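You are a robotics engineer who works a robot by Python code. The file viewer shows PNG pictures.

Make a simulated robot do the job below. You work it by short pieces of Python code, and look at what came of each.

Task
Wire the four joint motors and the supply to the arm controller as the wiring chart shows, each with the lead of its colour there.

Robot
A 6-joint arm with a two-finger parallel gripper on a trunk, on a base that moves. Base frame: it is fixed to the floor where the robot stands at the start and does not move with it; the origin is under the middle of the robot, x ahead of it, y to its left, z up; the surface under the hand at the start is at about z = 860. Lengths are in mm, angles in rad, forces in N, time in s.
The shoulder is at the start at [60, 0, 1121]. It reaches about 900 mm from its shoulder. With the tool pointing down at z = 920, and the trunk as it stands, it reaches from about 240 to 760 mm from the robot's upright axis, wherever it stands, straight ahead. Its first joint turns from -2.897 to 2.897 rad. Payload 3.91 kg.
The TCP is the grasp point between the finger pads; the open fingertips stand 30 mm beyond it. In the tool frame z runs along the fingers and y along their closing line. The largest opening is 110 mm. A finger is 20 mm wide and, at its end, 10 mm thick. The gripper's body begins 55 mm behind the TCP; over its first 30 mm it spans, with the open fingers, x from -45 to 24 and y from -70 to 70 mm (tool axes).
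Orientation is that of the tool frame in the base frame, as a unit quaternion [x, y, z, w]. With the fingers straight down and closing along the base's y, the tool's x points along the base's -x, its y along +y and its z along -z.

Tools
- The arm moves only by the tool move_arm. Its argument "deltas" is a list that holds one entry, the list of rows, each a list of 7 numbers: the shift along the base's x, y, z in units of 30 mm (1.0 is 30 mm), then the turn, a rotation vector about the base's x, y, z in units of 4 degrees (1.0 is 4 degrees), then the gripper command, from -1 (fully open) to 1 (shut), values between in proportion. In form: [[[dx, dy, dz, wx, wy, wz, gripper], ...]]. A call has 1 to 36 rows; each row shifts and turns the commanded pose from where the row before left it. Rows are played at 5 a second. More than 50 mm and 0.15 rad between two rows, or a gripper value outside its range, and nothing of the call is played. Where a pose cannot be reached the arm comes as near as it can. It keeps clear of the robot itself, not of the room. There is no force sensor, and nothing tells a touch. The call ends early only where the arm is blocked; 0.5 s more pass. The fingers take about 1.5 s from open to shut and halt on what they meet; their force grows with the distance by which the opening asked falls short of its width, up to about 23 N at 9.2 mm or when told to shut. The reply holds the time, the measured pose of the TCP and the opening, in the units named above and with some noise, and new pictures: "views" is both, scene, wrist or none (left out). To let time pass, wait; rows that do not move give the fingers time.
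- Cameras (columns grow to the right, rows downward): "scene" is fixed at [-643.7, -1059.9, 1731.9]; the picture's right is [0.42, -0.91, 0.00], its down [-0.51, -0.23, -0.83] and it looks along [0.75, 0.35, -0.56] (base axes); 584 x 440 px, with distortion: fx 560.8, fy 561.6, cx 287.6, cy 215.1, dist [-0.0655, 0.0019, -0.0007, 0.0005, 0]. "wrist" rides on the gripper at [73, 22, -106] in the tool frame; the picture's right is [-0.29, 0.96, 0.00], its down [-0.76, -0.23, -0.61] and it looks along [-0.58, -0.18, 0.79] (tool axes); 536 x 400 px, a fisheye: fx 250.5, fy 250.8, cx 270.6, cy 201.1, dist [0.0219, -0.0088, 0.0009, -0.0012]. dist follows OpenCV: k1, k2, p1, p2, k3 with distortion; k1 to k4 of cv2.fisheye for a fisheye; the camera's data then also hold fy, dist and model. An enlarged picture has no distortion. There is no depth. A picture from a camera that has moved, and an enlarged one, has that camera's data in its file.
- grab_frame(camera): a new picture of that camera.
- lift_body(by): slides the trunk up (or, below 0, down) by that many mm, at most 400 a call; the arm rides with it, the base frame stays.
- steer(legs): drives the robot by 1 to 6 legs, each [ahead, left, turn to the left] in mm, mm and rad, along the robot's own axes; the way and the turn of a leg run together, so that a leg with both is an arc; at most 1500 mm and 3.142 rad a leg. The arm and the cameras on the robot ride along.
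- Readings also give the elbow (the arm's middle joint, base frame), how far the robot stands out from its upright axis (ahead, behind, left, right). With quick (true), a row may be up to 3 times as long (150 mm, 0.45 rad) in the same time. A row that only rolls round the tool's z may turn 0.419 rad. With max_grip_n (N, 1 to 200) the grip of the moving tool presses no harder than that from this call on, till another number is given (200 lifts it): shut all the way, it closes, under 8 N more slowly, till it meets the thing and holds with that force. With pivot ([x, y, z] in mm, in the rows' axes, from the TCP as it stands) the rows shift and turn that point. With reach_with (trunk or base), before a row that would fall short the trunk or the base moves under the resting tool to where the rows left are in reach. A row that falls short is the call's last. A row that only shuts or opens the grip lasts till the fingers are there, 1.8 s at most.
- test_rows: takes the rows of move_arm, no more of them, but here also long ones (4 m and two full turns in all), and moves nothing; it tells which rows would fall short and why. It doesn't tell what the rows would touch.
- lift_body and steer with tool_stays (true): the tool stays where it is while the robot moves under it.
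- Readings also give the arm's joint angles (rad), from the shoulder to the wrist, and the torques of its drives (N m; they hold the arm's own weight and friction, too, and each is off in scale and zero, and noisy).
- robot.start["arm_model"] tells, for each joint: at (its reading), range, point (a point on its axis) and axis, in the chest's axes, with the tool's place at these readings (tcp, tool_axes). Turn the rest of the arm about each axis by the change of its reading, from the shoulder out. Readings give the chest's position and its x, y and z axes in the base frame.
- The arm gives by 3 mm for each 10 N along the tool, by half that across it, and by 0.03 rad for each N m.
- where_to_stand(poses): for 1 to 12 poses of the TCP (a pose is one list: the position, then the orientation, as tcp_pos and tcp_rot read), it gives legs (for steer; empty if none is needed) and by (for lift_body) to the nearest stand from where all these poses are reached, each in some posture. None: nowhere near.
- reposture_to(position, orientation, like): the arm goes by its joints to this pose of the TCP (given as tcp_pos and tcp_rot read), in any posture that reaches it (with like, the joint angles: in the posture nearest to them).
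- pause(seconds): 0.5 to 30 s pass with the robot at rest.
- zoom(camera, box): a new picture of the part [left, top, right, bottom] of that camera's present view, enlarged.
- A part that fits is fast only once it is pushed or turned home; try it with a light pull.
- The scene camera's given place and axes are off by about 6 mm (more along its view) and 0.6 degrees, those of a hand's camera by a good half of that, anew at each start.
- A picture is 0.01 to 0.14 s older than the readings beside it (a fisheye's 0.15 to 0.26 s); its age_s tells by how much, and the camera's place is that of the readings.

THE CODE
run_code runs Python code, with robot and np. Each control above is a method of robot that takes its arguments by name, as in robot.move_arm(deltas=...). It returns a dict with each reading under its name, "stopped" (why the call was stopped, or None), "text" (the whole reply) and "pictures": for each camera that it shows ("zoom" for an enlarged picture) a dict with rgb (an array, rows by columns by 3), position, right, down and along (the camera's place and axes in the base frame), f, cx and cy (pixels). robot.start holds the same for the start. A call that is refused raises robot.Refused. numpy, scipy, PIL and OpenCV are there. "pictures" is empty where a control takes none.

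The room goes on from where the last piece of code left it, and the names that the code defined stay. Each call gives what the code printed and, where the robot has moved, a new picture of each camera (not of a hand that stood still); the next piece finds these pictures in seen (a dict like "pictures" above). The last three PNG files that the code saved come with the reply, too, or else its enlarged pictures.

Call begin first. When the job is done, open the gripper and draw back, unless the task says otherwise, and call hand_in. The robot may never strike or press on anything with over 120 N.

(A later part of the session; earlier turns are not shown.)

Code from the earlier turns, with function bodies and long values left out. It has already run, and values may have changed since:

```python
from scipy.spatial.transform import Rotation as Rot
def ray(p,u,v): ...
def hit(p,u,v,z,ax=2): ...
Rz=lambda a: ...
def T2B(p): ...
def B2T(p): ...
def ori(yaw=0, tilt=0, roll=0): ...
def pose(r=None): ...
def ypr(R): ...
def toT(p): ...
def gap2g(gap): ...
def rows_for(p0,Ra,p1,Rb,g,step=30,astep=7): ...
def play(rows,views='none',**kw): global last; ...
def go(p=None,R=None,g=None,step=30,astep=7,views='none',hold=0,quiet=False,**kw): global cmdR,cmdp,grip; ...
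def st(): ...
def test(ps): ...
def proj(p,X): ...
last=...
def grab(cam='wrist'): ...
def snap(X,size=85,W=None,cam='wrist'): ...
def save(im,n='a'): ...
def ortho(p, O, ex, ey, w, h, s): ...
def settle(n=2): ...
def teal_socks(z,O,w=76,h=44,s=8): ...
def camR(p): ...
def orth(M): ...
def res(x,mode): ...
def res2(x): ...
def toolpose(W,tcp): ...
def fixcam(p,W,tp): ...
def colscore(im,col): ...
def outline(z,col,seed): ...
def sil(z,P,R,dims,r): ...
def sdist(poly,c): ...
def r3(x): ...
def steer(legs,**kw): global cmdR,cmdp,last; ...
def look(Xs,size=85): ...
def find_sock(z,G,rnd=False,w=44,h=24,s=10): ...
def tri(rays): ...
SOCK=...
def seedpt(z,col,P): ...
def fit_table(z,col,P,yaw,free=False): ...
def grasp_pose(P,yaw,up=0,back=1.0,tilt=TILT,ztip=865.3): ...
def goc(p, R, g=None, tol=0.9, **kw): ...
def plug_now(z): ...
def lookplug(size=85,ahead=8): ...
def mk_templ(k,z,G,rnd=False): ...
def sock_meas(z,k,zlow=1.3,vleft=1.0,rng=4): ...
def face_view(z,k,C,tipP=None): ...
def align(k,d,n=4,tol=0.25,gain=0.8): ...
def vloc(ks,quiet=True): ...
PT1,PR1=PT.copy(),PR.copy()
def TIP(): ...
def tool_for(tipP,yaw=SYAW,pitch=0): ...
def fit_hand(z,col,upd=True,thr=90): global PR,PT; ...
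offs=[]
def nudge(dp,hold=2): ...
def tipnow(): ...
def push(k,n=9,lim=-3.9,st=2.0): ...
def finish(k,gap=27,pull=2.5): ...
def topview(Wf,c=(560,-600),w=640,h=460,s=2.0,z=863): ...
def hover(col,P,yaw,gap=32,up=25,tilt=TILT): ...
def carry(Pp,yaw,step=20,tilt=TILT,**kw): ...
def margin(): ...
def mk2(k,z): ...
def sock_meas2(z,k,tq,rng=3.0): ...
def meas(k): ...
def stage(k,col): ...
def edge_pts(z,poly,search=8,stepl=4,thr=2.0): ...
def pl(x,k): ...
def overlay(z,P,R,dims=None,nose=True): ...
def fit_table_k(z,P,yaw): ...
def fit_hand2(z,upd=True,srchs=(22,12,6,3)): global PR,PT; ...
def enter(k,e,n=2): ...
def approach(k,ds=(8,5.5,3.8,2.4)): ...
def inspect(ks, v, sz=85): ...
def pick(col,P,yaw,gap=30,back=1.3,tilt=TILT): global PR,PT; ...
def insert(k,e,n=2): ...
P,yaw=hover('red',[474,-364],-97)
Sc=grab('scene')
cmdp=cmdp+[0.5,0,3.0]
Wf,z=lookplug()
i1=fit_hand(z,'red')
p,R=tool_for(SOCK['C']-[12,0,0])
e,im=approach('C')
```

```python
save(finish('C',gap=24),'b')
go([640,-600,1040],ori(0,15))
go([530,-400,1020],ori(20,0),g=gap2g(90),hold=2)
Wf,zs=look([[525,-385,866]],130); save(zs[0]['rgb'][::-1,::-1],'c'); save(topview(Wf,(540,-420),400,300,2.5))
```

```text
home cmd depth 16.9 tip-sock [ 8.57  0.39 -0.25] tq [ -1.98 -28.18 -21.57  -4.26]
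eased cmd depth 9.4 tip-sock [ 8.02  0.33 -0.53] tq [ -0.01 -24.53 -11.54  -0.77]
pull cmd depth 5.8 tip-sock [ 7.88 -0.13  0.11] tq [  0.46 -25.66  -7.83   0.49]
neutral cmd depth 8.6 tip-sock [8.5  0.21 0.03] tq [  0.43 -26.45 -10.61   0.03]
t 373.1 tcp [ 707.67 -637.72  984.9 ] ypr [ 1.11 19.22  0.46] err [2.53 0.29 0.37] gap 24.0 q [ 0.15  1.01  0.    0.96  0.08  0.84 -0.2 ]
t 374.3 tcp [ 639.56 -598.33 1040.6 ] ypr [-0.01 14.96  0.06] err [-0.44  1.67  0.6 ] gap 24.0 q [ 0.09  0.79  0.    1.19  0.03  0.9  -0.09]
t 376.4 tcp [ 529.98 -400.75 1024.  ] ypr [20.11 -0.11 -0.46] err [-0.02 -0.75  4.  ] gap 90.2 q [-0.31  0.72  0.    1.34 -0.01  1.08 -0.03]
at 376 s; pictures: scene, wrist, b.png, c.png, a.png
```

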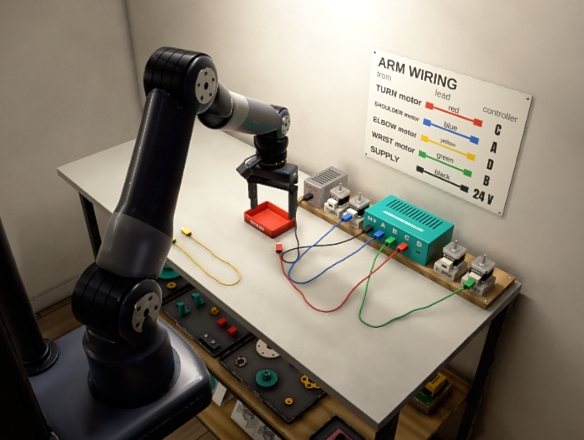

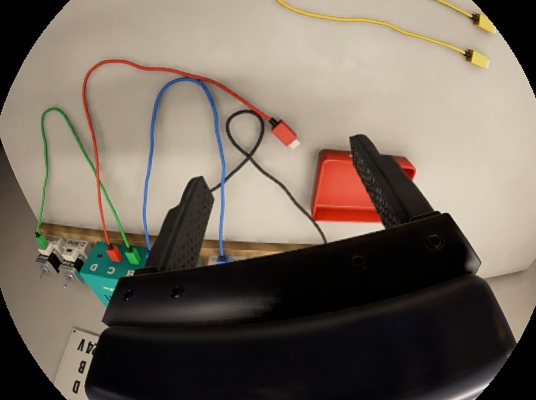

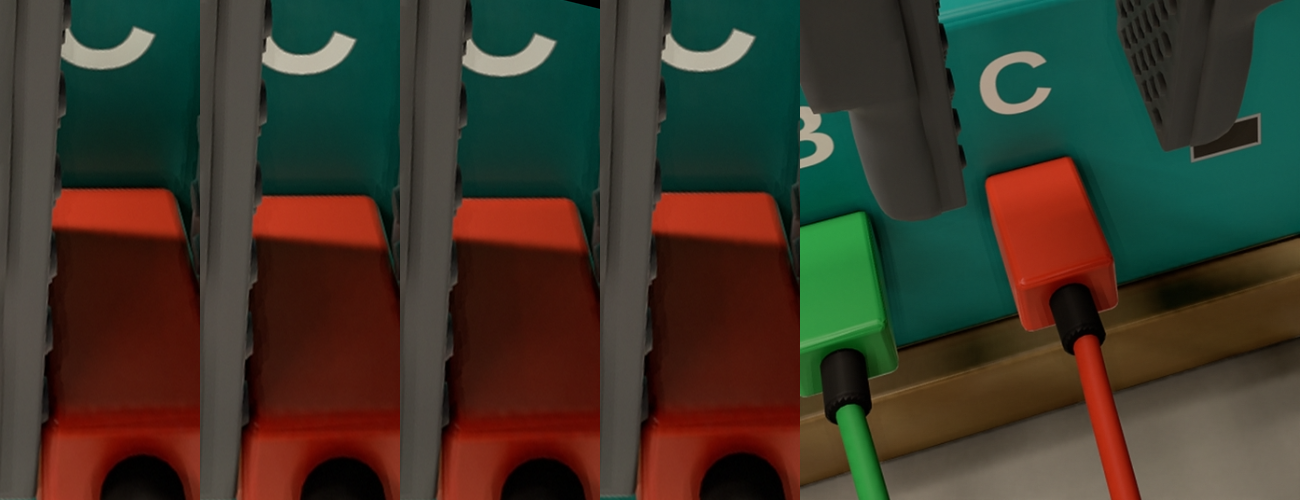

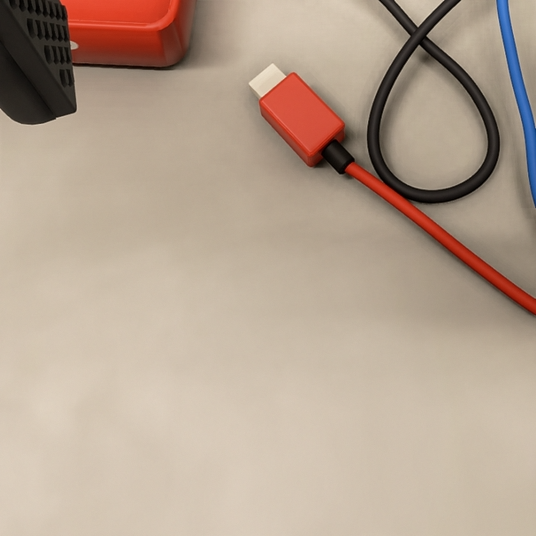

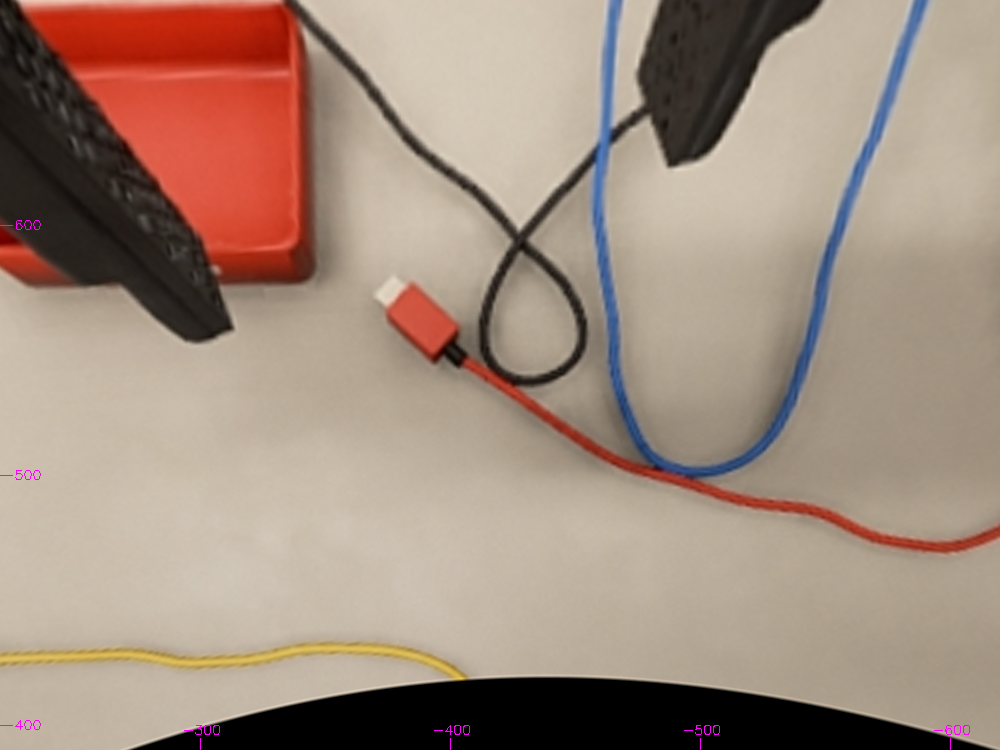

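```python
P,yaw=hover('red',[561,-388],42,gap=26)
print(P,yaw)
Wf,zs=look([P],140); save(zs[0]['rgb'][::-1,::-1],'b')
```

```text
t 378.8 tcp [ 554.52 -394.53  920.5 ] ypr [42.05 19.87 -0.17] err [1.89 1.01 2.01] gap 25.7 q [-0.24  0.86  0.    1.54  0.36  0.46 -0.78]
fit [ 559.58 -388.26   46.42] med 0.41 253
[ 559.58 -388.26  866.6 ] 46.41526017083212
at 379 s; pictures: scene, wrist, a.png, b.png
```

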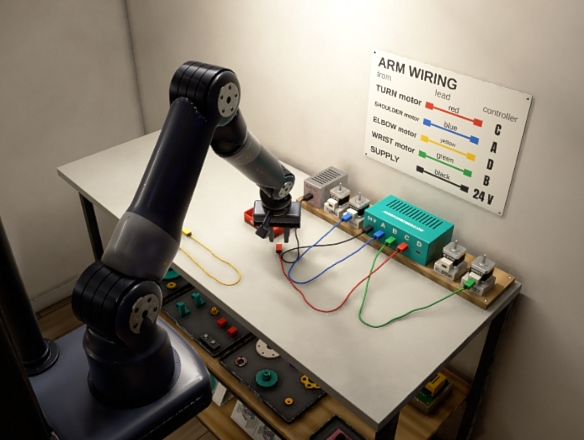

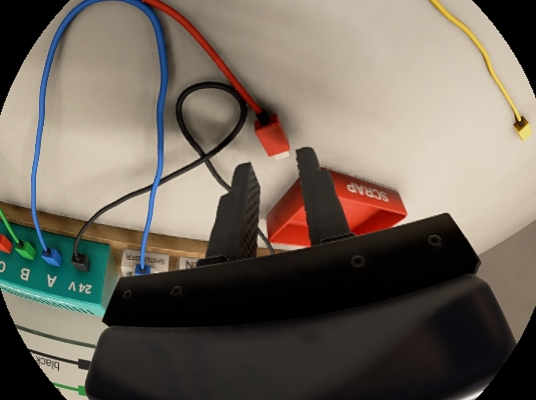

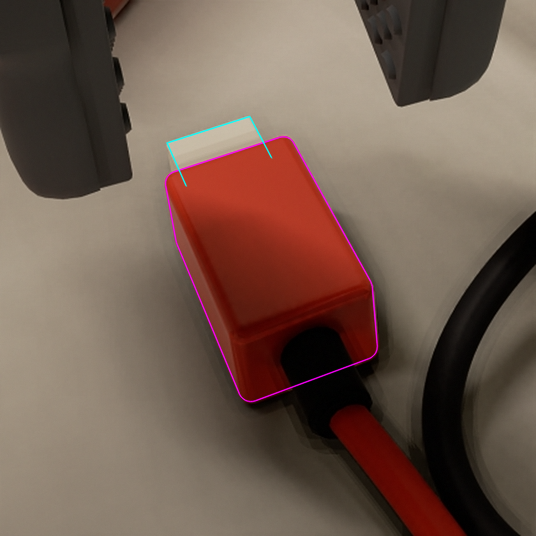

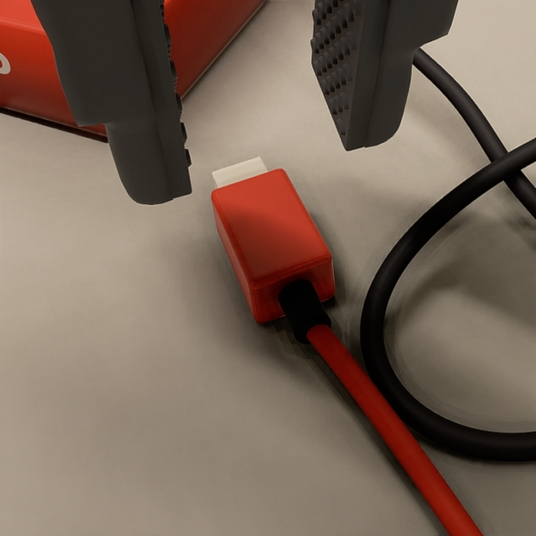

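```python
p,R=grasp_pose(P,yaw,10,back=-6); goc(p,R,g=gap2g(23))
go(cmdp-[0,0,9],step=5,hold=1)
go(cmdp-7.0*Rz(np.radians(yaw))[:,0]-[0,0,1],step=4,hold=1)
Wf,zs=look([P],110); z=zs[0]; pt,Rt=z['tp']; save(z['rgb'][::-1,::-1],'c')
PT=Rt.T@(P-pt); print(PT); PT[1]=PT1[1]; PR=PR1@Rot.from_rotvec([0,-np.radians(1.3),0]).as_matrix()
go(g=1.0,hold=3); go(cmdp+[0,0,15],step=8)
carry([545,-405,940],46)
carry([545,-420,1040],40)
carry([620,-400,1020],15)
carry([665,-392,950],0,hold=1)
Wf,z=lookplug(); fit_hand(z,'red'); i1=fit_hand(z,'red'); margin(); save(i1,'b')
Sc=grab('scene'); save(snap([600,-500,880],170,Sc,'scene'))
```

```text
e0 [1.09 2.21 1.16] e1 [ 0.61  0.73 -0.28]
t 381.0 tcp [ 555.36 -391.5   894.7 ] ypr [46.43 20.01 -0.14] err [-0.41  1.62  1.14] gap 22.7 q [-0.24  0.93  0.    1.52  0.44  0.43 -0.94]
t 381.8 tcp [ 550.97 -397.23  893.8 ] ypr [46.43 20.12 -0.17] err [0.03 0.95 1.24] gap 22.7 q [-0.23  0.92  0.    1.54  0.46  0.43 -0.97]
[-1.46  0.02 29.76]
t 383.0 tcp [ 551.1  -397.29  894.1 ] ypr [46.43 20.12 -0.17] err [0.16 0.9  1.54] gap 15.0 q [-0.23  0.92  0.    1.54  0.46  0.43 -0.96]
t 383.8 tcp [ 550.86 -398.57  909.7 ] ypr [46.31 19.88 -0.21] err [-0.08 -0.38  2.14] gap 15.0 q [-0.22  0.88  0.    1.54  0.43  0.46 -0.94]
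t 385.1 tcp [ 538.82 -412.94  968.2 ] ypr [45.93 19.96 -0.28] err [1.62 0.58 0.73] gap 15.0 q [-0.2   0.72  0.    1.6   0.36  0.55 -0.87]
t 386.7 tcp [ 537.48 -428.76 1068.8 ] ypr [40.24 19.9  -0.33] err [ 1.13 -1.1   1.33] gap 15.0 q [-0.18  0.53  0.    1.55  0.24  0.77 -0.65]
t 388.2 tcp [ 608.22 -402.32 1049.1 ] ypr [15.04 19.86 -0.23] err [-0.71  0.98  1.63] gap 15.0 q [-0.26  0.71  0.    1.31 -0.01  0.77  0.02]
t 389.6 tcp [ 654.36 -392.77  981.1 ] ypr [ 0.16 20.18 -0.03] err [ 0.91 -0.45  3.63] gap 15.0 q [-0.29  0.93  0.    1.14 -0.15  0.74  0.4 ]
hand fit [ 0.27  0.18 -0.44  0.27  0.14  0.12] n 293 med 0.32
hand fit [ 0.01  0.01 -0.01  0.16 -0.04  0.1 ] n 293 med 0.33
finger front corner in plug frame [ 8.83 -0.82  2.66] pitch [-0.54 -0.18 -0.2 ]
at 390 s; pictures: scene, wrist, c.png, b.png, a.png
```

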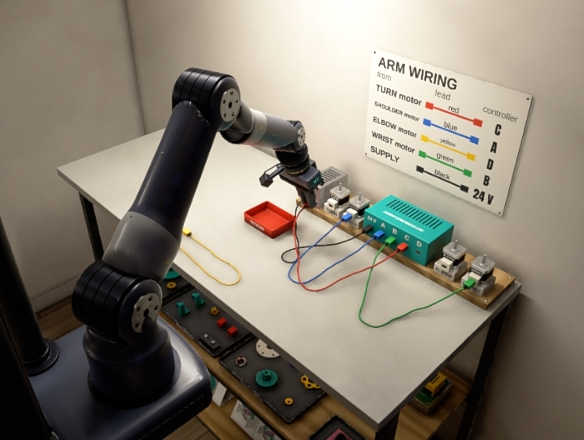

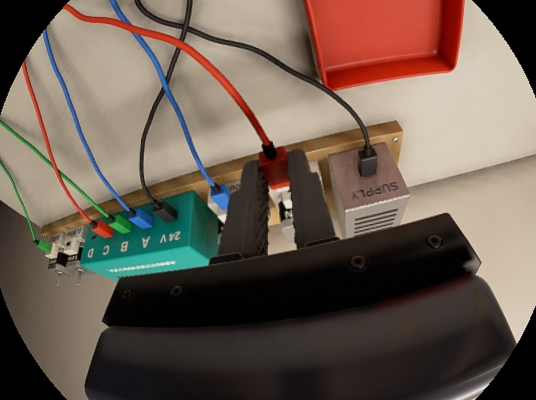

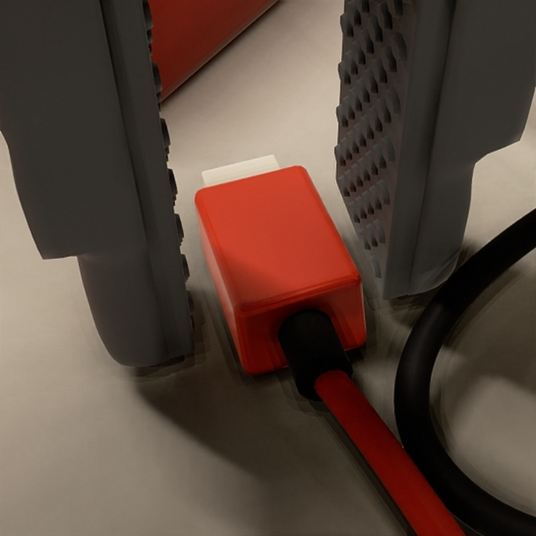

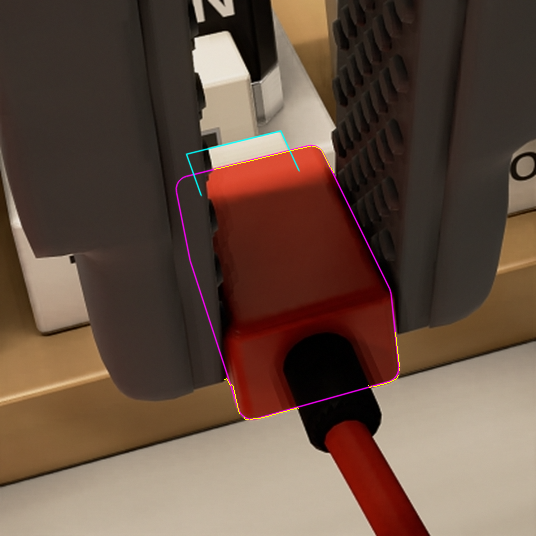

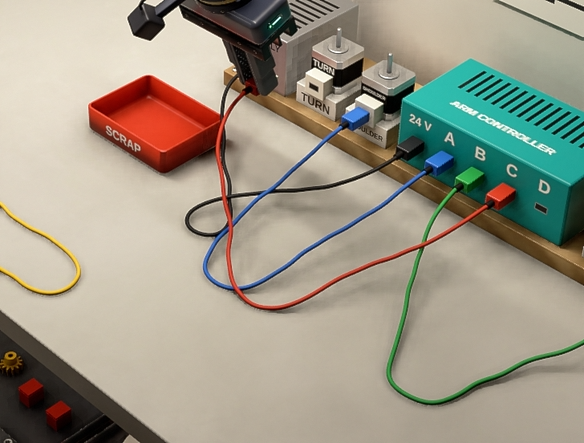

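```python
p,R=tool_for(SOCK['TURN']-[35,0,0]); go(p,R,step=15,hold=1)
p,R=tool_for(SOCK['TURN']-[12,0,0]); go(p,R,step=8,hold=2); offs.clear()
e,im=approach('TURN'); save(im)
```

```text
t 391.1 tcp [ 682.49 -391.79  943.  ] ypr [ 0.98 19.82  0.47] err [1.94 1.59 2.75] gap 15.0 q [-0.27  1.05  0.    1.03 -0.12  0.73  0.35]
t 392.1 tcp [ 703.66 -391.97  942.4 ] ypr [ 0.63 19.82  0.53] err [0.11 1.4  2.15] gap 15.0 q [-0.26  1.11  0.    0.92 -0.11  0.78  0.33]
d 11.63 e [-0.32 -0.56] eray [1.18 7.85] ncc 0.98 C [-390.95  915.31] off 0.4 cmd [ 703.55 -393.37  940.25] tq [  0.3  -24.41 -10.11  -0.17]
d 8.38 e [-0.24 -0.8 ] eray [0.81 5.25] ncc 0.99 C [-391.18  913.94] off -0.4 cmd [ 707.18 -393.61  939.95] tq [  0.35 -25.27  -9.74  -0.27]
d 5.33 e [0.11 0.26] eray [0.78 4.1 ] ncc 0.99 C [-391.05  915.06] off 0.5 cmd [ 710.06 -393.73  939.59] tq [  0.43 -25.41  -9.55  -0.28]
d 3.74 e [ 0.21 -1.1 ] eray [0.68 1.6 ] ncc 0.99 C [-391.74  913.45] off 0.4 cmd [ 711.59 -393.65  939.87] tq [  0.   -25.48  -9.72  -0.28]
d 2.40 e [-0.59  0.72] eray [-0.29  2.45] ncc 0.99 C [-390.75  914.48] off 0.2 cmd [ 712.93 -393.51  939.33] tq [  0.8  -25.51  -9.65  -0.23]
d 2.48 e [ 0.28 -0.54] eray [0.59 1.25] ncc 0.99 C [-391.37  914.49] off -0.0 cmd [ 712.93 -393.8   939.79] tq [  0.46 -25.37  -9.92  -0.22]
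at 396 s; pictures: scene, wrist, a.png
```

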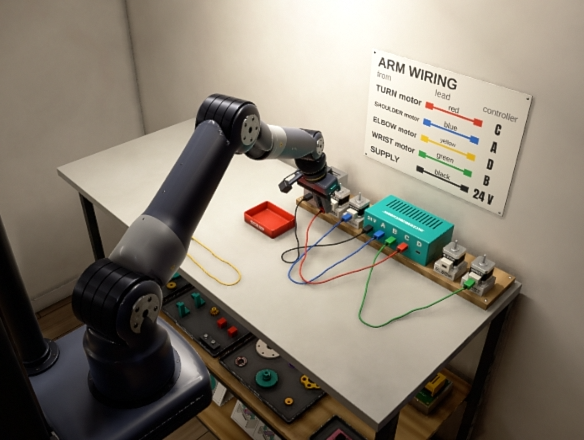

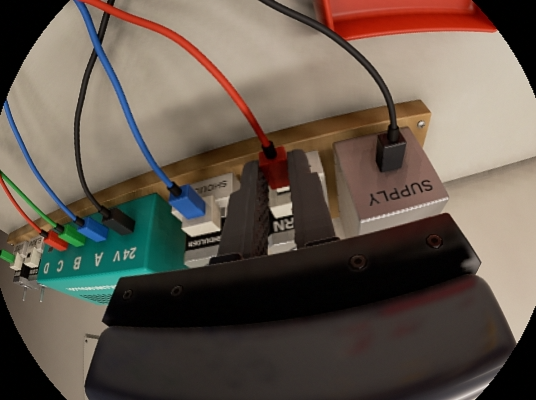

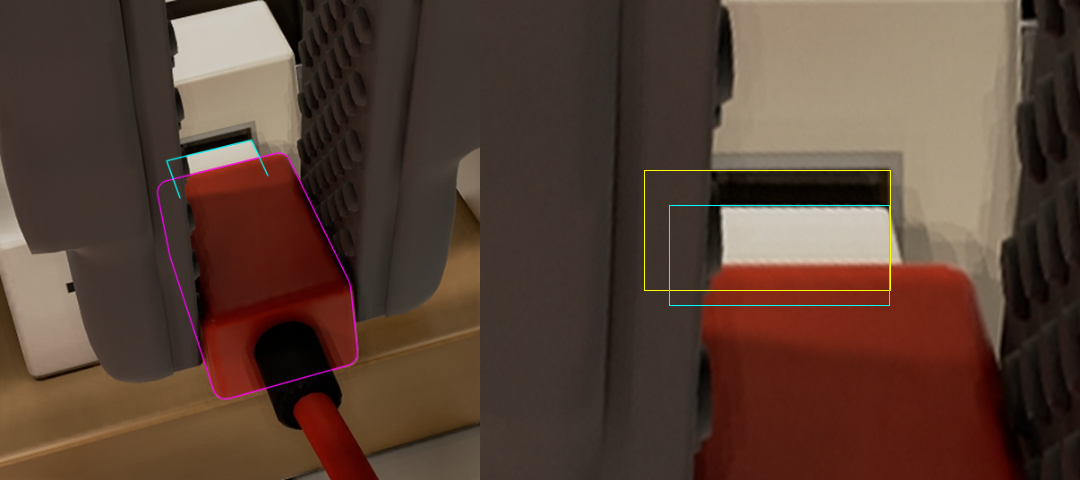

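```python
insert('TURN',e)
```

```text
d 0.68 e [0.76 0.11] eray [0.85 0.6 ] ncc 0.99 C [-391.36  915.13] off 0.6 cmd [ 714.53 -393.68  939.66] tq [  0.33 -25.22 -10.64  -0.21]
d -0.84 e [0.31 0.36] eray [ 0.2  -0.25] ncc 0.97 C [-391.45  914.68] off 0.1 cmd [ 716.13 -393.36  939.78] tq [  0.09 -25.41 -10.73  -0.5 ]
cmd tip depth 2.6 tip-sock [0.99 1.33 0.53] tq [  0.57 -25.31 -11.02  -0.62]
cmd tip depth 4.6 tip-sock [2.45 0.74 0.45] tq [  1.41 -25.72 -12.3   -1.17]
cmd tip depth 6.6 tip-sock [ 3.59  1.14 -0.24] tq [  1.86 -25.98 -13.85  -1.66]
cmd tip depth 8.6 tip-sock [ 3.74  0.08 -0.44] tq [  3.32 -26.91 -15.27  -2.06]
cmd tip depth 10.6 tip-sock [ 6.18  1.27 -0.16] tq [  2.33 -26.31 -14.08  -1.82]
cmd tip depth 12.6 tip-sock [8.34 0.92 0.15] tq [  3.16 -27.1  -14.45  -2.  ]
cmd tip depth 14.6 tip-sock [8.32 1.01 0.24] tq [  3.5  -28.55 -19.09  -3.27]
cmd tip depth 16.6 tip-sock [7.76 1.48 0.17] tq [  3.88 -29.38 -20.59  -3.9 ]
cmd tip depth 18.6 tip-sock [8.39 0.82 0.29] tq [  5.3  -29.94 -22.32  -4.61]
at 404 s; pictures: scene, wrist, c.png, a.png, b.png
```

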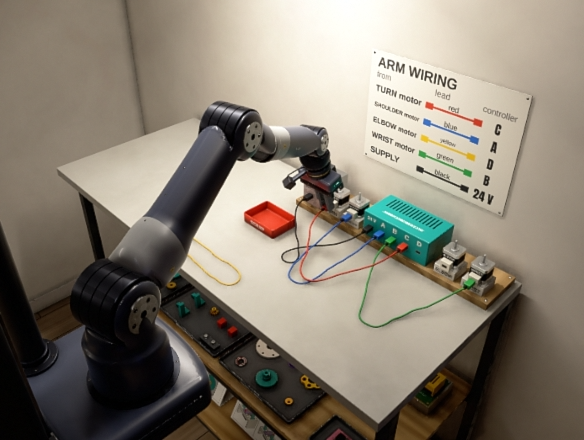

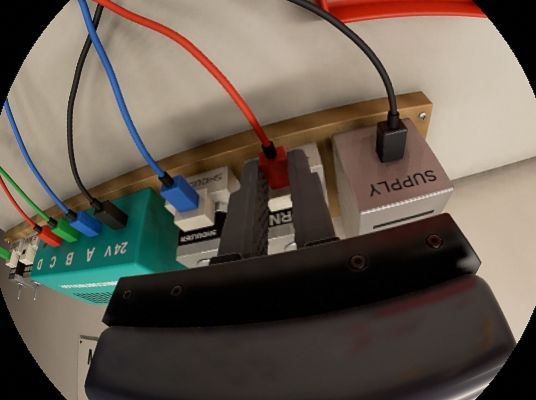

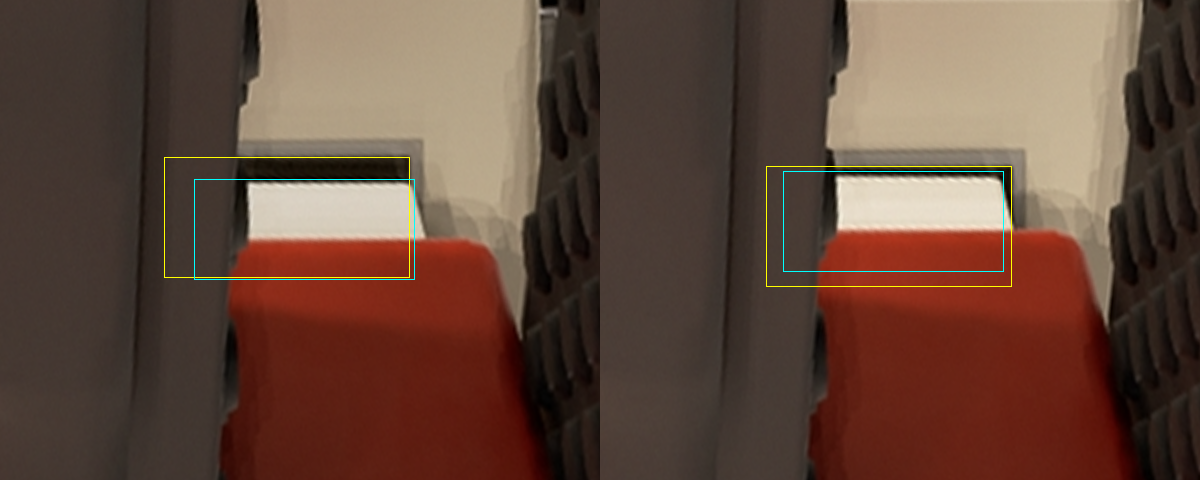

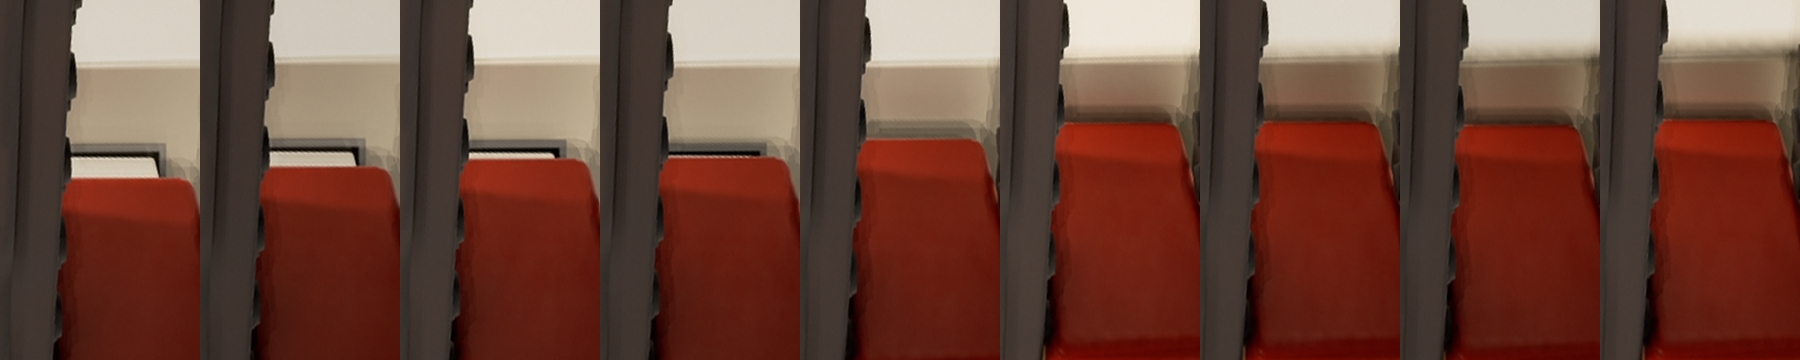

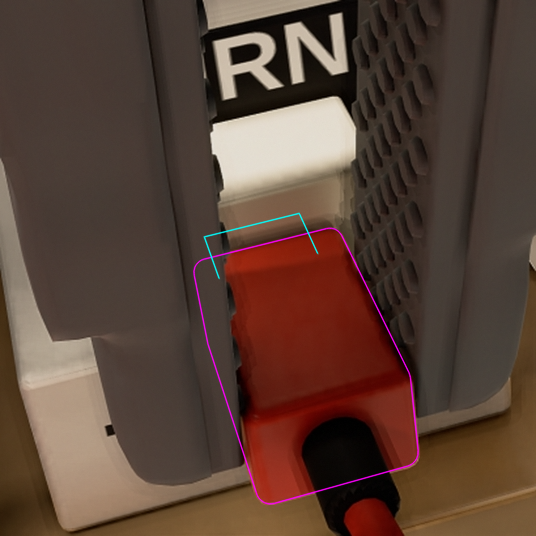

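```python
save(finish('TURN'),'b')
go([620,-380,1050],ori(0,15))
go([420,-300,1100],ori(0,-5),g=gap2g(110),hold=2)
Wf,zs=look([[405,-165,866]],110); save(topview(Wf,(480,-370),640,360))
```

```text
home cmd depth 18.6 tip-sock [8.39 0.82 0.29] tq [  5.3  -29.94 -22.32  -4.61]
eased cmd depth 10.4 tip-sock [8.32 0.13 0.33] tq [  1.77 -27.54 -14.84  -1.66]
pull cmd depth 4.9 tip-sock [8.7  1.02 0.53] tq [ -0.1  -26.73  -8.02   0.7 ]
neutral cmd depth 7.7 tip-sock [8.21 0.66 0.34] tq [ -0.87 -26.95 -12.74  -0.66]
t 410.3 tcp [ 704.33 -391.49  985.5 ] ypr [ 0.73 19.61  0.36] err [1.08 1.81 1.72] gap 27.1 q [-0.26  1.05  0.    0.89 -0.11  0.87  0.31]
t 411.6 tcp [ 620.43 -377.86 1053.7 ] ypr [-0.19 15.15 -0.23] err [0.43 2.14 3.7 ] gap 27.1 q [-0.33  0.79  0.    1.14 -0.11  0.96  0.39]
t 414.1 tcp [ 420.84 -298.04 1100.9 ] ypr [-0.08 -4.95 -0.37] err [0.84 1.96 0.9 ] gap 110.0 q [-0.58  0.53  0.    1.4   0.04  1.29  0.58]
at 414 s; pictures: scene, wrist, b.png, a.png
```

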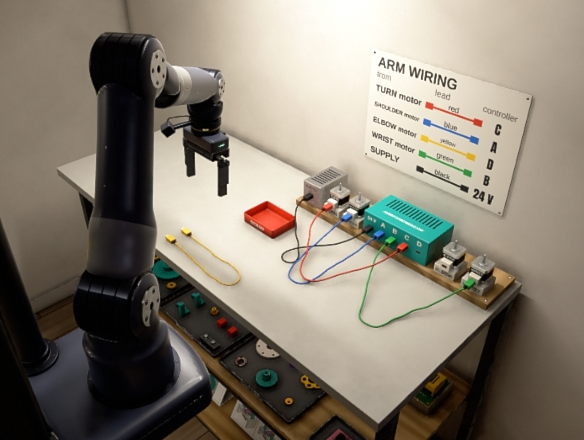

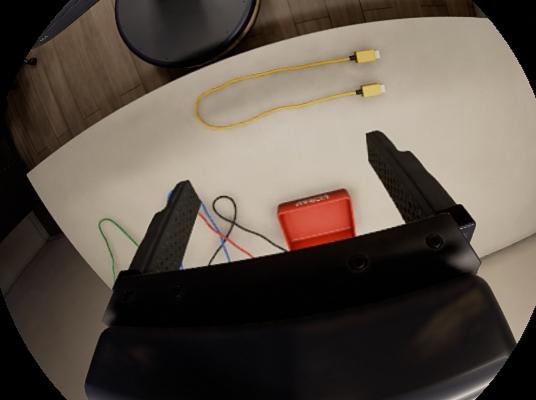

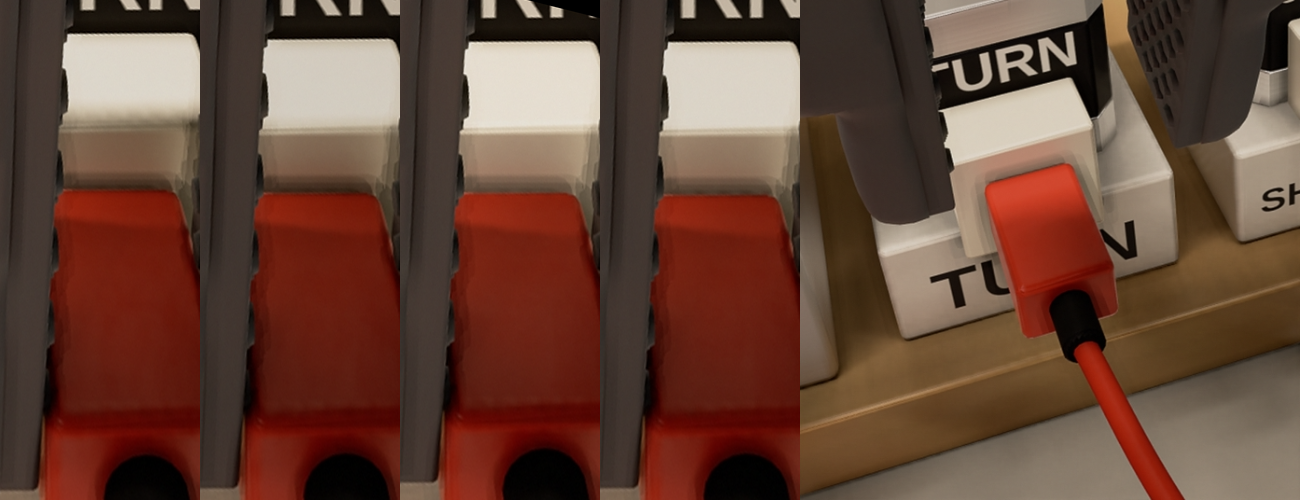

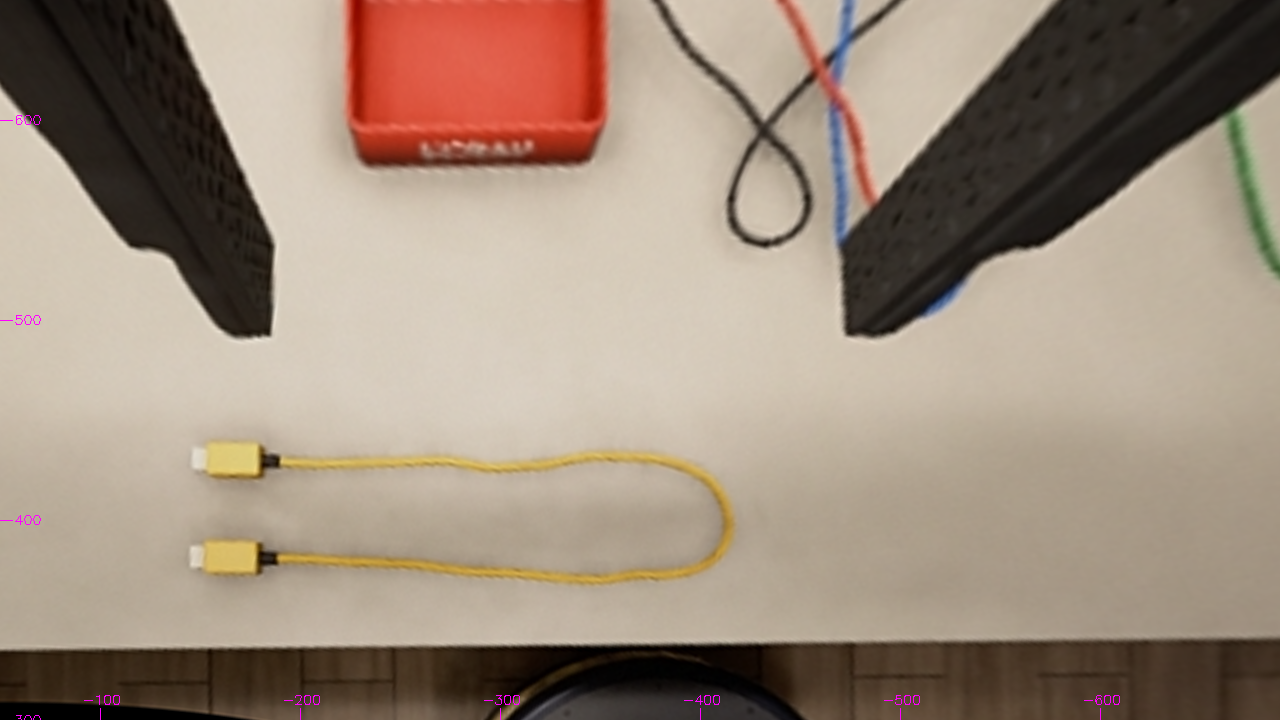

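```python
go([400,-413,990],ori(0,0),g=gap2g(26))
go([400,-413,915],ori(0,0),hold=2)
Wf,zs=look([[400,-413,863]],100); save(topview(zs[0],(400,-413),60,60,10))
z=zs[0]; im,X=ortho(z,[400,-413,863.5],[0,-1,0],[-1,0,0],30,10,10); m=colscore(im,'yellow')>1; print(X[m].mean(0),m.sum()/1000)
CB=X[m].mean(0)
```

```text
t 415.9 tcp [ 401.19 -412.76  995.  ] ypr [-0.19 -0.32 -0.18] err [1.19 0.24 5.  ] gap 26.0 q [-0.38  0.52  0.    1.82  0.    0.81  0.39]
t 417.1 tcp [ 401.61 -413.02  915.6 ] ypr [-0.19 -0.32 -0.18] err [ 1.61 -0.02  0.6 ] gap 26.0 q [-0.38  0.71  0.    1.84  0.    0.6   0.39]
[ 400.05 -413.26  863.5 ] 4.357
at 417 s; pictures: scene, wrist, a.png
```

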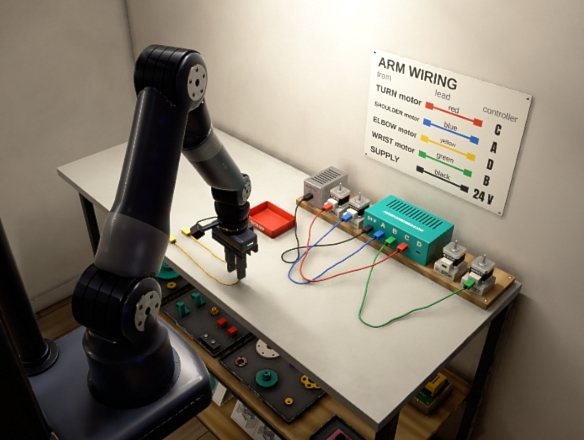

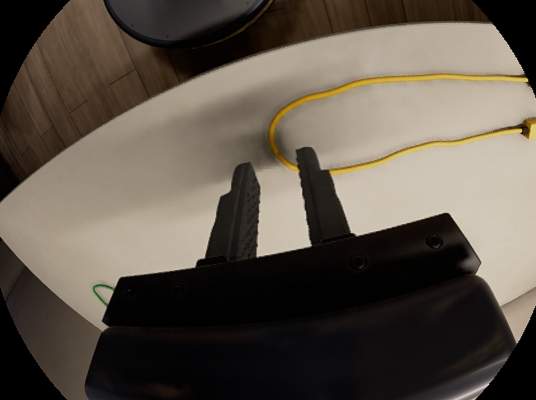

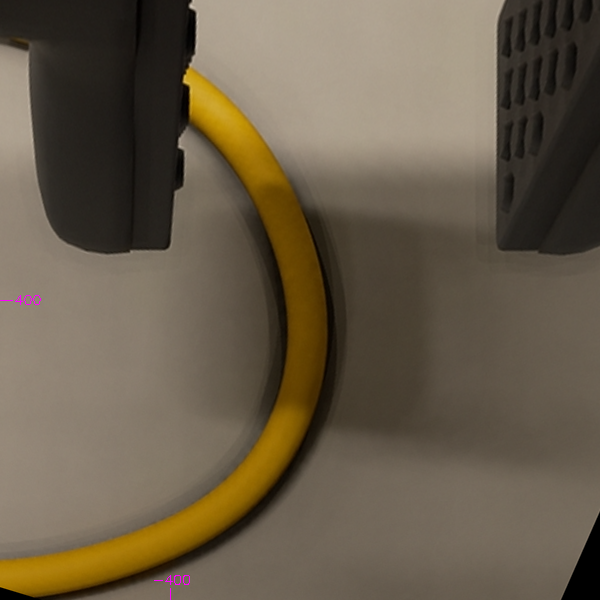

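```python
goc(np.array([399,-412.5,899.]),ori(0,0),g=gap2g(20))
go(cmdp-[0,0,7.5],step=4,hold=1)
go(g=1.0,hold=6,max_grip_n=10)
Wf,zs=look([[400,-413,863]],100); save(zs[0]['rgb'][::-1,::-1],'b')
if last['finger_gap']>1.5:
    go(cmdp+[0,0,8],step=4)
    go(cmdp+[6,-190,0],step=15,hold=1)
```

```text
e0 [ 2.55 -0.26  1.59] e1 [ 0.06 -0.11  0.95]
t 419.4 tcp [ 398.01 -412.62  892.9 ] ypr [-0.19  0.07 -0.34] err [ 1.05 -0.33  2.67] gap 19.7 q [-0.39  0.77  0.    1.85 -0.02  0.53  0.41]
t 422.0 tcp [ 397.62 -412.99  892.6 ] ypr [-0.07 -0.07 -0.25] err [ 0.66 -0.7   2.37] gap 3.5 q [-0.38  0.77  0.    1.85 -0.    0.53  0.4 ]
t 422.7 tcp [ 398.44 -413.96  901.  ] ypr [-0.07 -0.07 -0.25] err [ 1.47 -1.66  2.77] gap 3.5 q [-0.39  0.74  0.    1.85 -0.    0.55  0.4 ]
t 426.5 tcp [ 404.08 -600.29  901.  ] ypr [-0.07 -0.09 -0.13] err [1.12 2.   2.77] gap 3.5 q [ 0.13  0.72  0.    1.92 -0.01  0.5  -0.12]
at 427 s; pictures: scene, wrist, b.png
```

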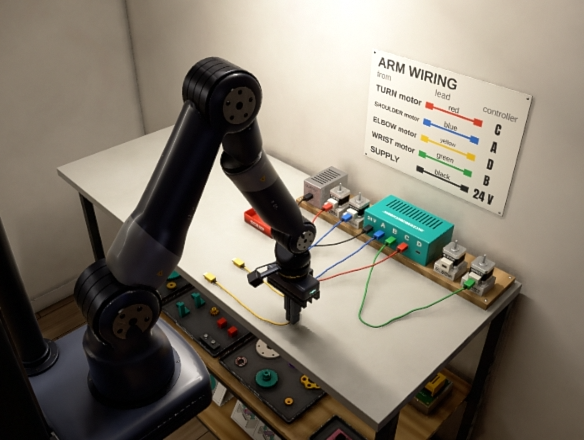

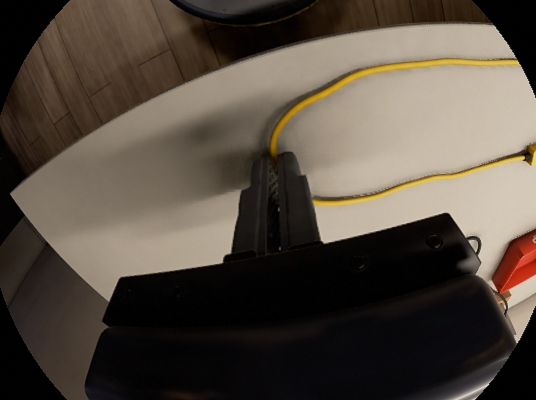

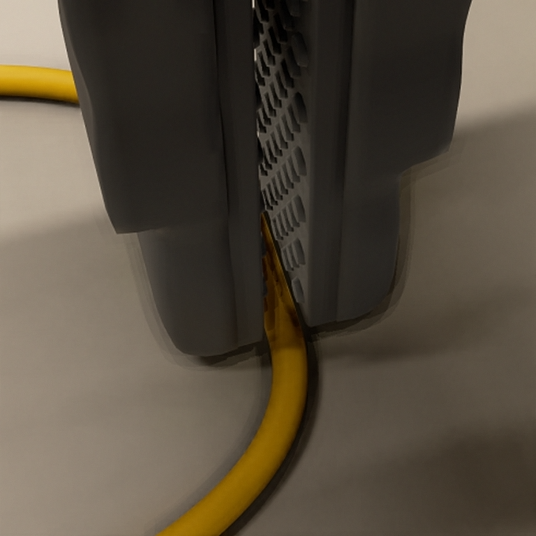

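```python
go(cmdp+[20,-70,0],step=12)
go(cmdp+[4,-150,0],step=12,hold=1)
go(cmdp-[0,0,6],step=4)
go(g=gap2g(22),hold=3,max_grip_n=200)
go(cmdp+[0,0,40],step=15)
go([470,-690,1080],ori(0,-8),g=gap2g(110),hold=2)
Wf,zs=look([[420,-570,866]],110); save(topview(Wf,(540,-660),520,440))
```

```text
t 428.3 tcp [ 423.12 -671.07  898.8 ] ypr [-0.07 -0.2  -0.16] err [0.16 1.22 0.57] gap 3.5 q [ 0.31  0.77  0.    1.81 -0.    0.57 -0.29]
t 431.6 tcp [ 427.76 -821.1   899.3 ] ypr [-0.07 -0.09 -0.13] err [0.8  1.19 1.07] gap 3.7 q [ 0.63  0.87  0.    1.55 -0.    0.72 -0.61]
t 432.2 tcp [ 428.07 -822.16  893.8 ] ypr [-0.07 -0.2  -0.16] err [1.11 0.13 1.57] gap 3.1 q [ 0.62  0.89  0.    1.55 -0.    0.71 -0.61]
t 433.4 tcp [ 428.02 -821.75  894.3 ] ypr [-0.07 -0.2  -0.16] err [1.05 0.54 2.07] gap 22.4 q [ 0.62  0.89  0.    1.55 -0.    0.71 -0.61]
t 434.5 tcp [ 425.23 -821.25  934.3 ] ypr [-0.07 -0.2  -0.16] err [-1.73  1.05  2.07] gap 22.4 q [ 0.63  0.79  0.    1.55 -0.    0.79 -0.61]
t 436.4 tcp [ 469.44 -689.01 1081.4 ] ypr [ 0.03 -7.96 -0.48] err [-0.56  0.99  1.4 ] gap 110.0 q [ 0.29  0.56  0.    1.42 -0.05  1.29 -0.27]
at 436 s; pictures: scene, wrist, a.png
```

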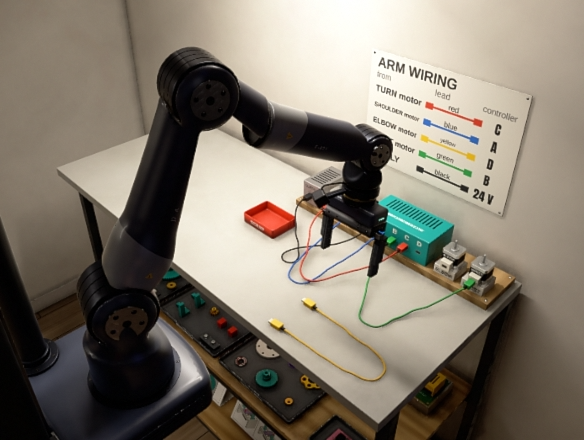

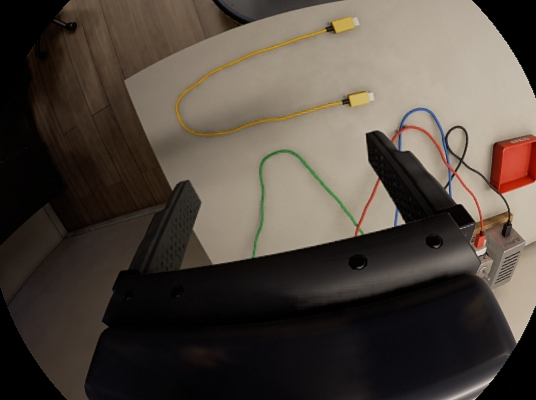

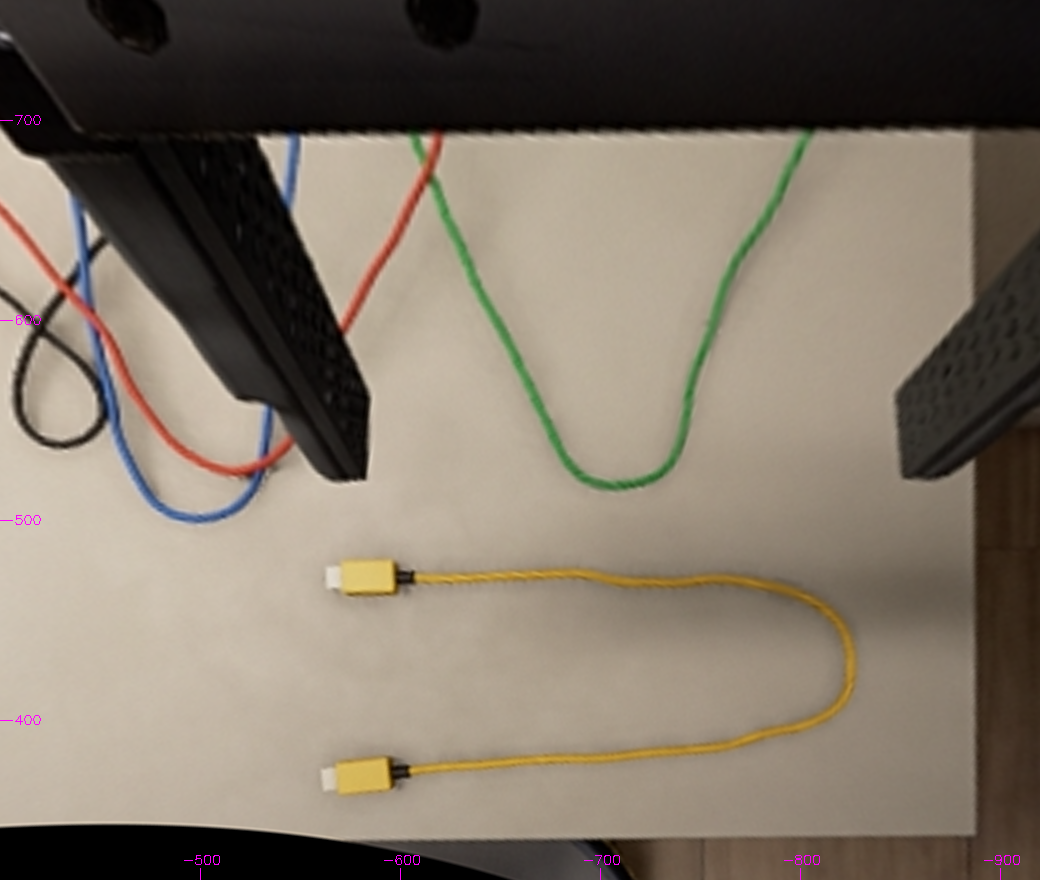

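```python
cmdp=cmdp+[0.5,0.8,1.5]
P,yaw=hover('yellow',[471,-585],90)
pick('yellow',P,yaw)
carry([490,-590,940],85)
carry([560,-630,980],60)
carry([625,-700,975],25,hold=1)
Sc=grab('scene'); save(snap([530,-700,880],190,Sc,'scene'),'c')
```

```text
t 441.5 tcp [ 469.77 -596.31  918.5 ] ypr [89.81 20.05 -0.35] err [-1.23 -0.05  0.01] gap 32.3 q [ 0.27  0.81  0.    1.66  0.47  0.82 -2.18]
fit [ 470.14 -586.52   90.19] med 0.49 272
e0 [-0.3   0.63  0.78] e1 [0.42 1.06 0.36]
t 444.0 tcp [ 471.14 -597.05  892.7 ] ypr [90.33 20.01 -0.12] err [ 0.71  1.54 -0.17] gap 30.2 q [ 0.27  0.87  0.    1.65  0.49  0.77 -2.22]
plug in tool [-0.18  1.17 28.12] tip z 864.7766680529553
t 445.4 tcp [ 470.45 -596.68  893.7 ] ypr [90.35 20.07 -0.03] err [0.03 1.91 0.83] gap 15.0 q [ 0.27  0.87  0.    1.65  0.49  0.78 -2.22]
t 447.3 tcp [ 488.74 -598.01  967.3 ] ypr [85.25 19.74 -0.04] err [-0.72  1.77  0.93] gap 15.0 q [ 0.26  0.72  0.    1.6   0.43  0.92 -2.02]
t 448.9 tcp [ 556.2  -636.59 1007.4 ] ypr [60.34 19.73 -0.08] err [0.82 2.05 1.03] gap 15.0 q [ 0.3   0.74  0.    1.42  0.42  0.95 -1.58]
t 450.9 tcp [ 615.34 -703.45 1000.5 ] ypr [25.03 20.05 -0.35] err [-0.92  0.97 -0.87] gap 15.0 q [ 0.35  0.84  0.    1.25  0.33  0.82 -0.98]
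at 451 s; pictures: scene, wrist, a.png, c.png
```

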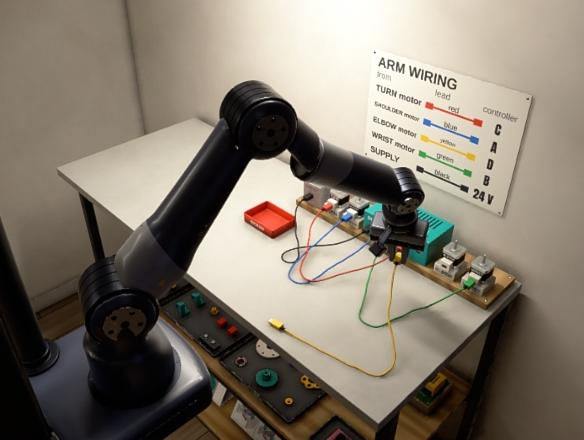

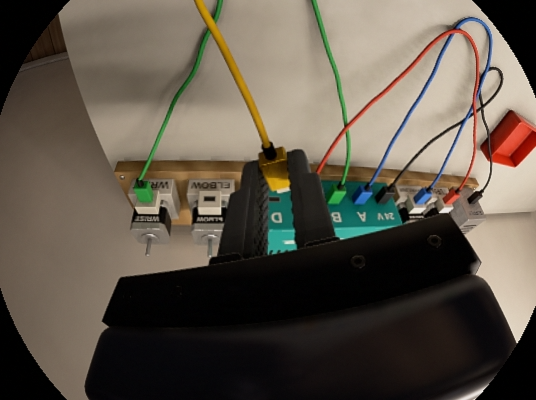

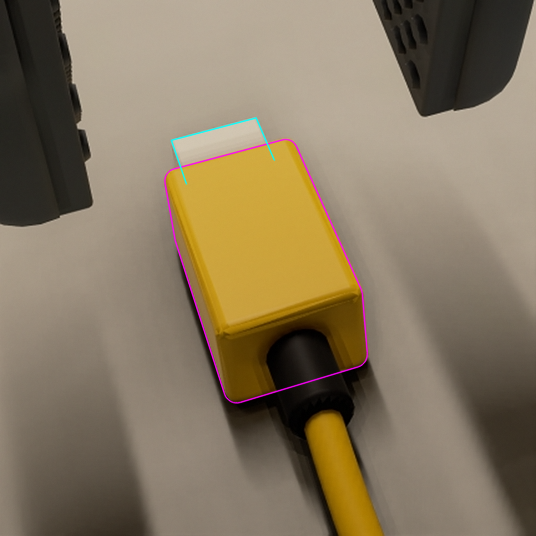

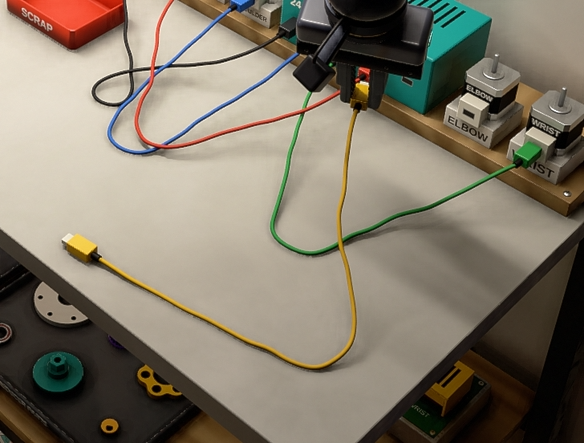

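```python
Wf,z=lookplug(); fit_hand(z,'yellow'); i1=fit_hand(z,'yellow'); margin()
carry([665,-742,945],0,hold=1)
p,R=tool_for(SOCK['ELB']-[45,0,0]); go(p,R,step=15,hold=2)
Wf,z=lookplug(); i2=fit_hand(z,'yellow',False); save(np.hstack([i1,i2]),'b')
p,R=tool_for(SOCK['ELB']-[12,0,0]); go(p,R,step=8,hold=2); offs.clear()
e,im=approach('ELB'); save(im)
```

```text
hand fit [ 1.78  0.01 -0.8  -0.14 -0.58 -0.08] n 238 med 0.32
hand fit [ 0.33 -0.06 -0.3  -0.09 -0.38 -0.05] n 238 med 0.33
finger front corner in plug frame [ 8.81 -0.52  2.09] pitch [-1.2  -0.95 -0.56]
t 452.3 tcp [ 651.7 -741.5  972.9] ypr [-0.09 19.75 -0.3 ] err [-1.41  0.74  0.44] gap 15.0 q [ 0.34  0.95  0.    1.12  0.16  0.74 -0.43]
t 453.4 tcp [ 674.27 -747.9   940.2 ] ypr [ 1.18 19.03  0.88] err [0.02 1.06 0.28] gap 15.0 q [ 0.35  1.07  0.    1.    0.18  0.77 -0.47]
hand fit [ 0.01  0.07 -0.03  0.06 -0.2   0.4 ] n 295 med 0.39
t 454.9 tcp [ 706.84 -746.99  940.8 ] ypr [ 1.18 19.03  0.88] err [-0.41  1.97  0.88] gap 15.0 q [ 0.33  1.15  0.    0.83  0.16  0.85 -0.43]
d 12.28 e [-1.38 -0.68] eray [0.08 8.38] ncc 0.99 C [-747.43  914.15] off -0.3 cmd [ 707.25 -748.96  939.92] tq [  0.62 -25.8   -9.87  -0.22]
d 8.33 e [-0.49 -0.89] eray [0.5  5.25] ncc 0.99 C [-748.27  913.23] off -0.9 cmd [ 711.53 -750.09  939.52] tq [  0.49 -26.21  -9.89  -0.23]
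d 5.42 e [-0.42  0.2 ] eray [0.22 4.2 ] ncc 0.99 C [-748.41  913.49] off -0.4 cmd [ 714.36 -750.36  939.11] tq [  0.75 -25.11 -10.68  -0.11]
d 3.88 e [0.65 0.24] eray [1.11 3.1 ] ncc 0.99 C [-747.48  914.35] off -0.8 cmd [ 715.98 -750.59  939.35] tq [  0.45 -26.   -10.12  -0.23]
d 2.43 e [-0.1   1.36] eray [0.19 3.15] ncc 0.99 C [-747.04  913.86] off -0.8 cmd [ 717.46 -750.19  939.61] tq [  0.58 -26.26  -9.98  -0.21]
d 2.51 e [ 0.69 -0.35] eray [0.99 1.5 ] ncc 0.99 C [-747.04  914.01] off -0.7 cmd [ 717.46 -750.24  940.39] tq [  0.56 -25.54 -10.26  -0.22]
d 2.41 e [ 0.04 -0.47] eray [0.33 1.3 ] ncc 0.99 C [-747.04  913.99] off -0.4 cmd [ 717.46 -749.89  940.32] tq [  0.43 -25.83 -10.54  -0.14]
at 460 s; pictures: scene, wrist, b.png, a.png
```

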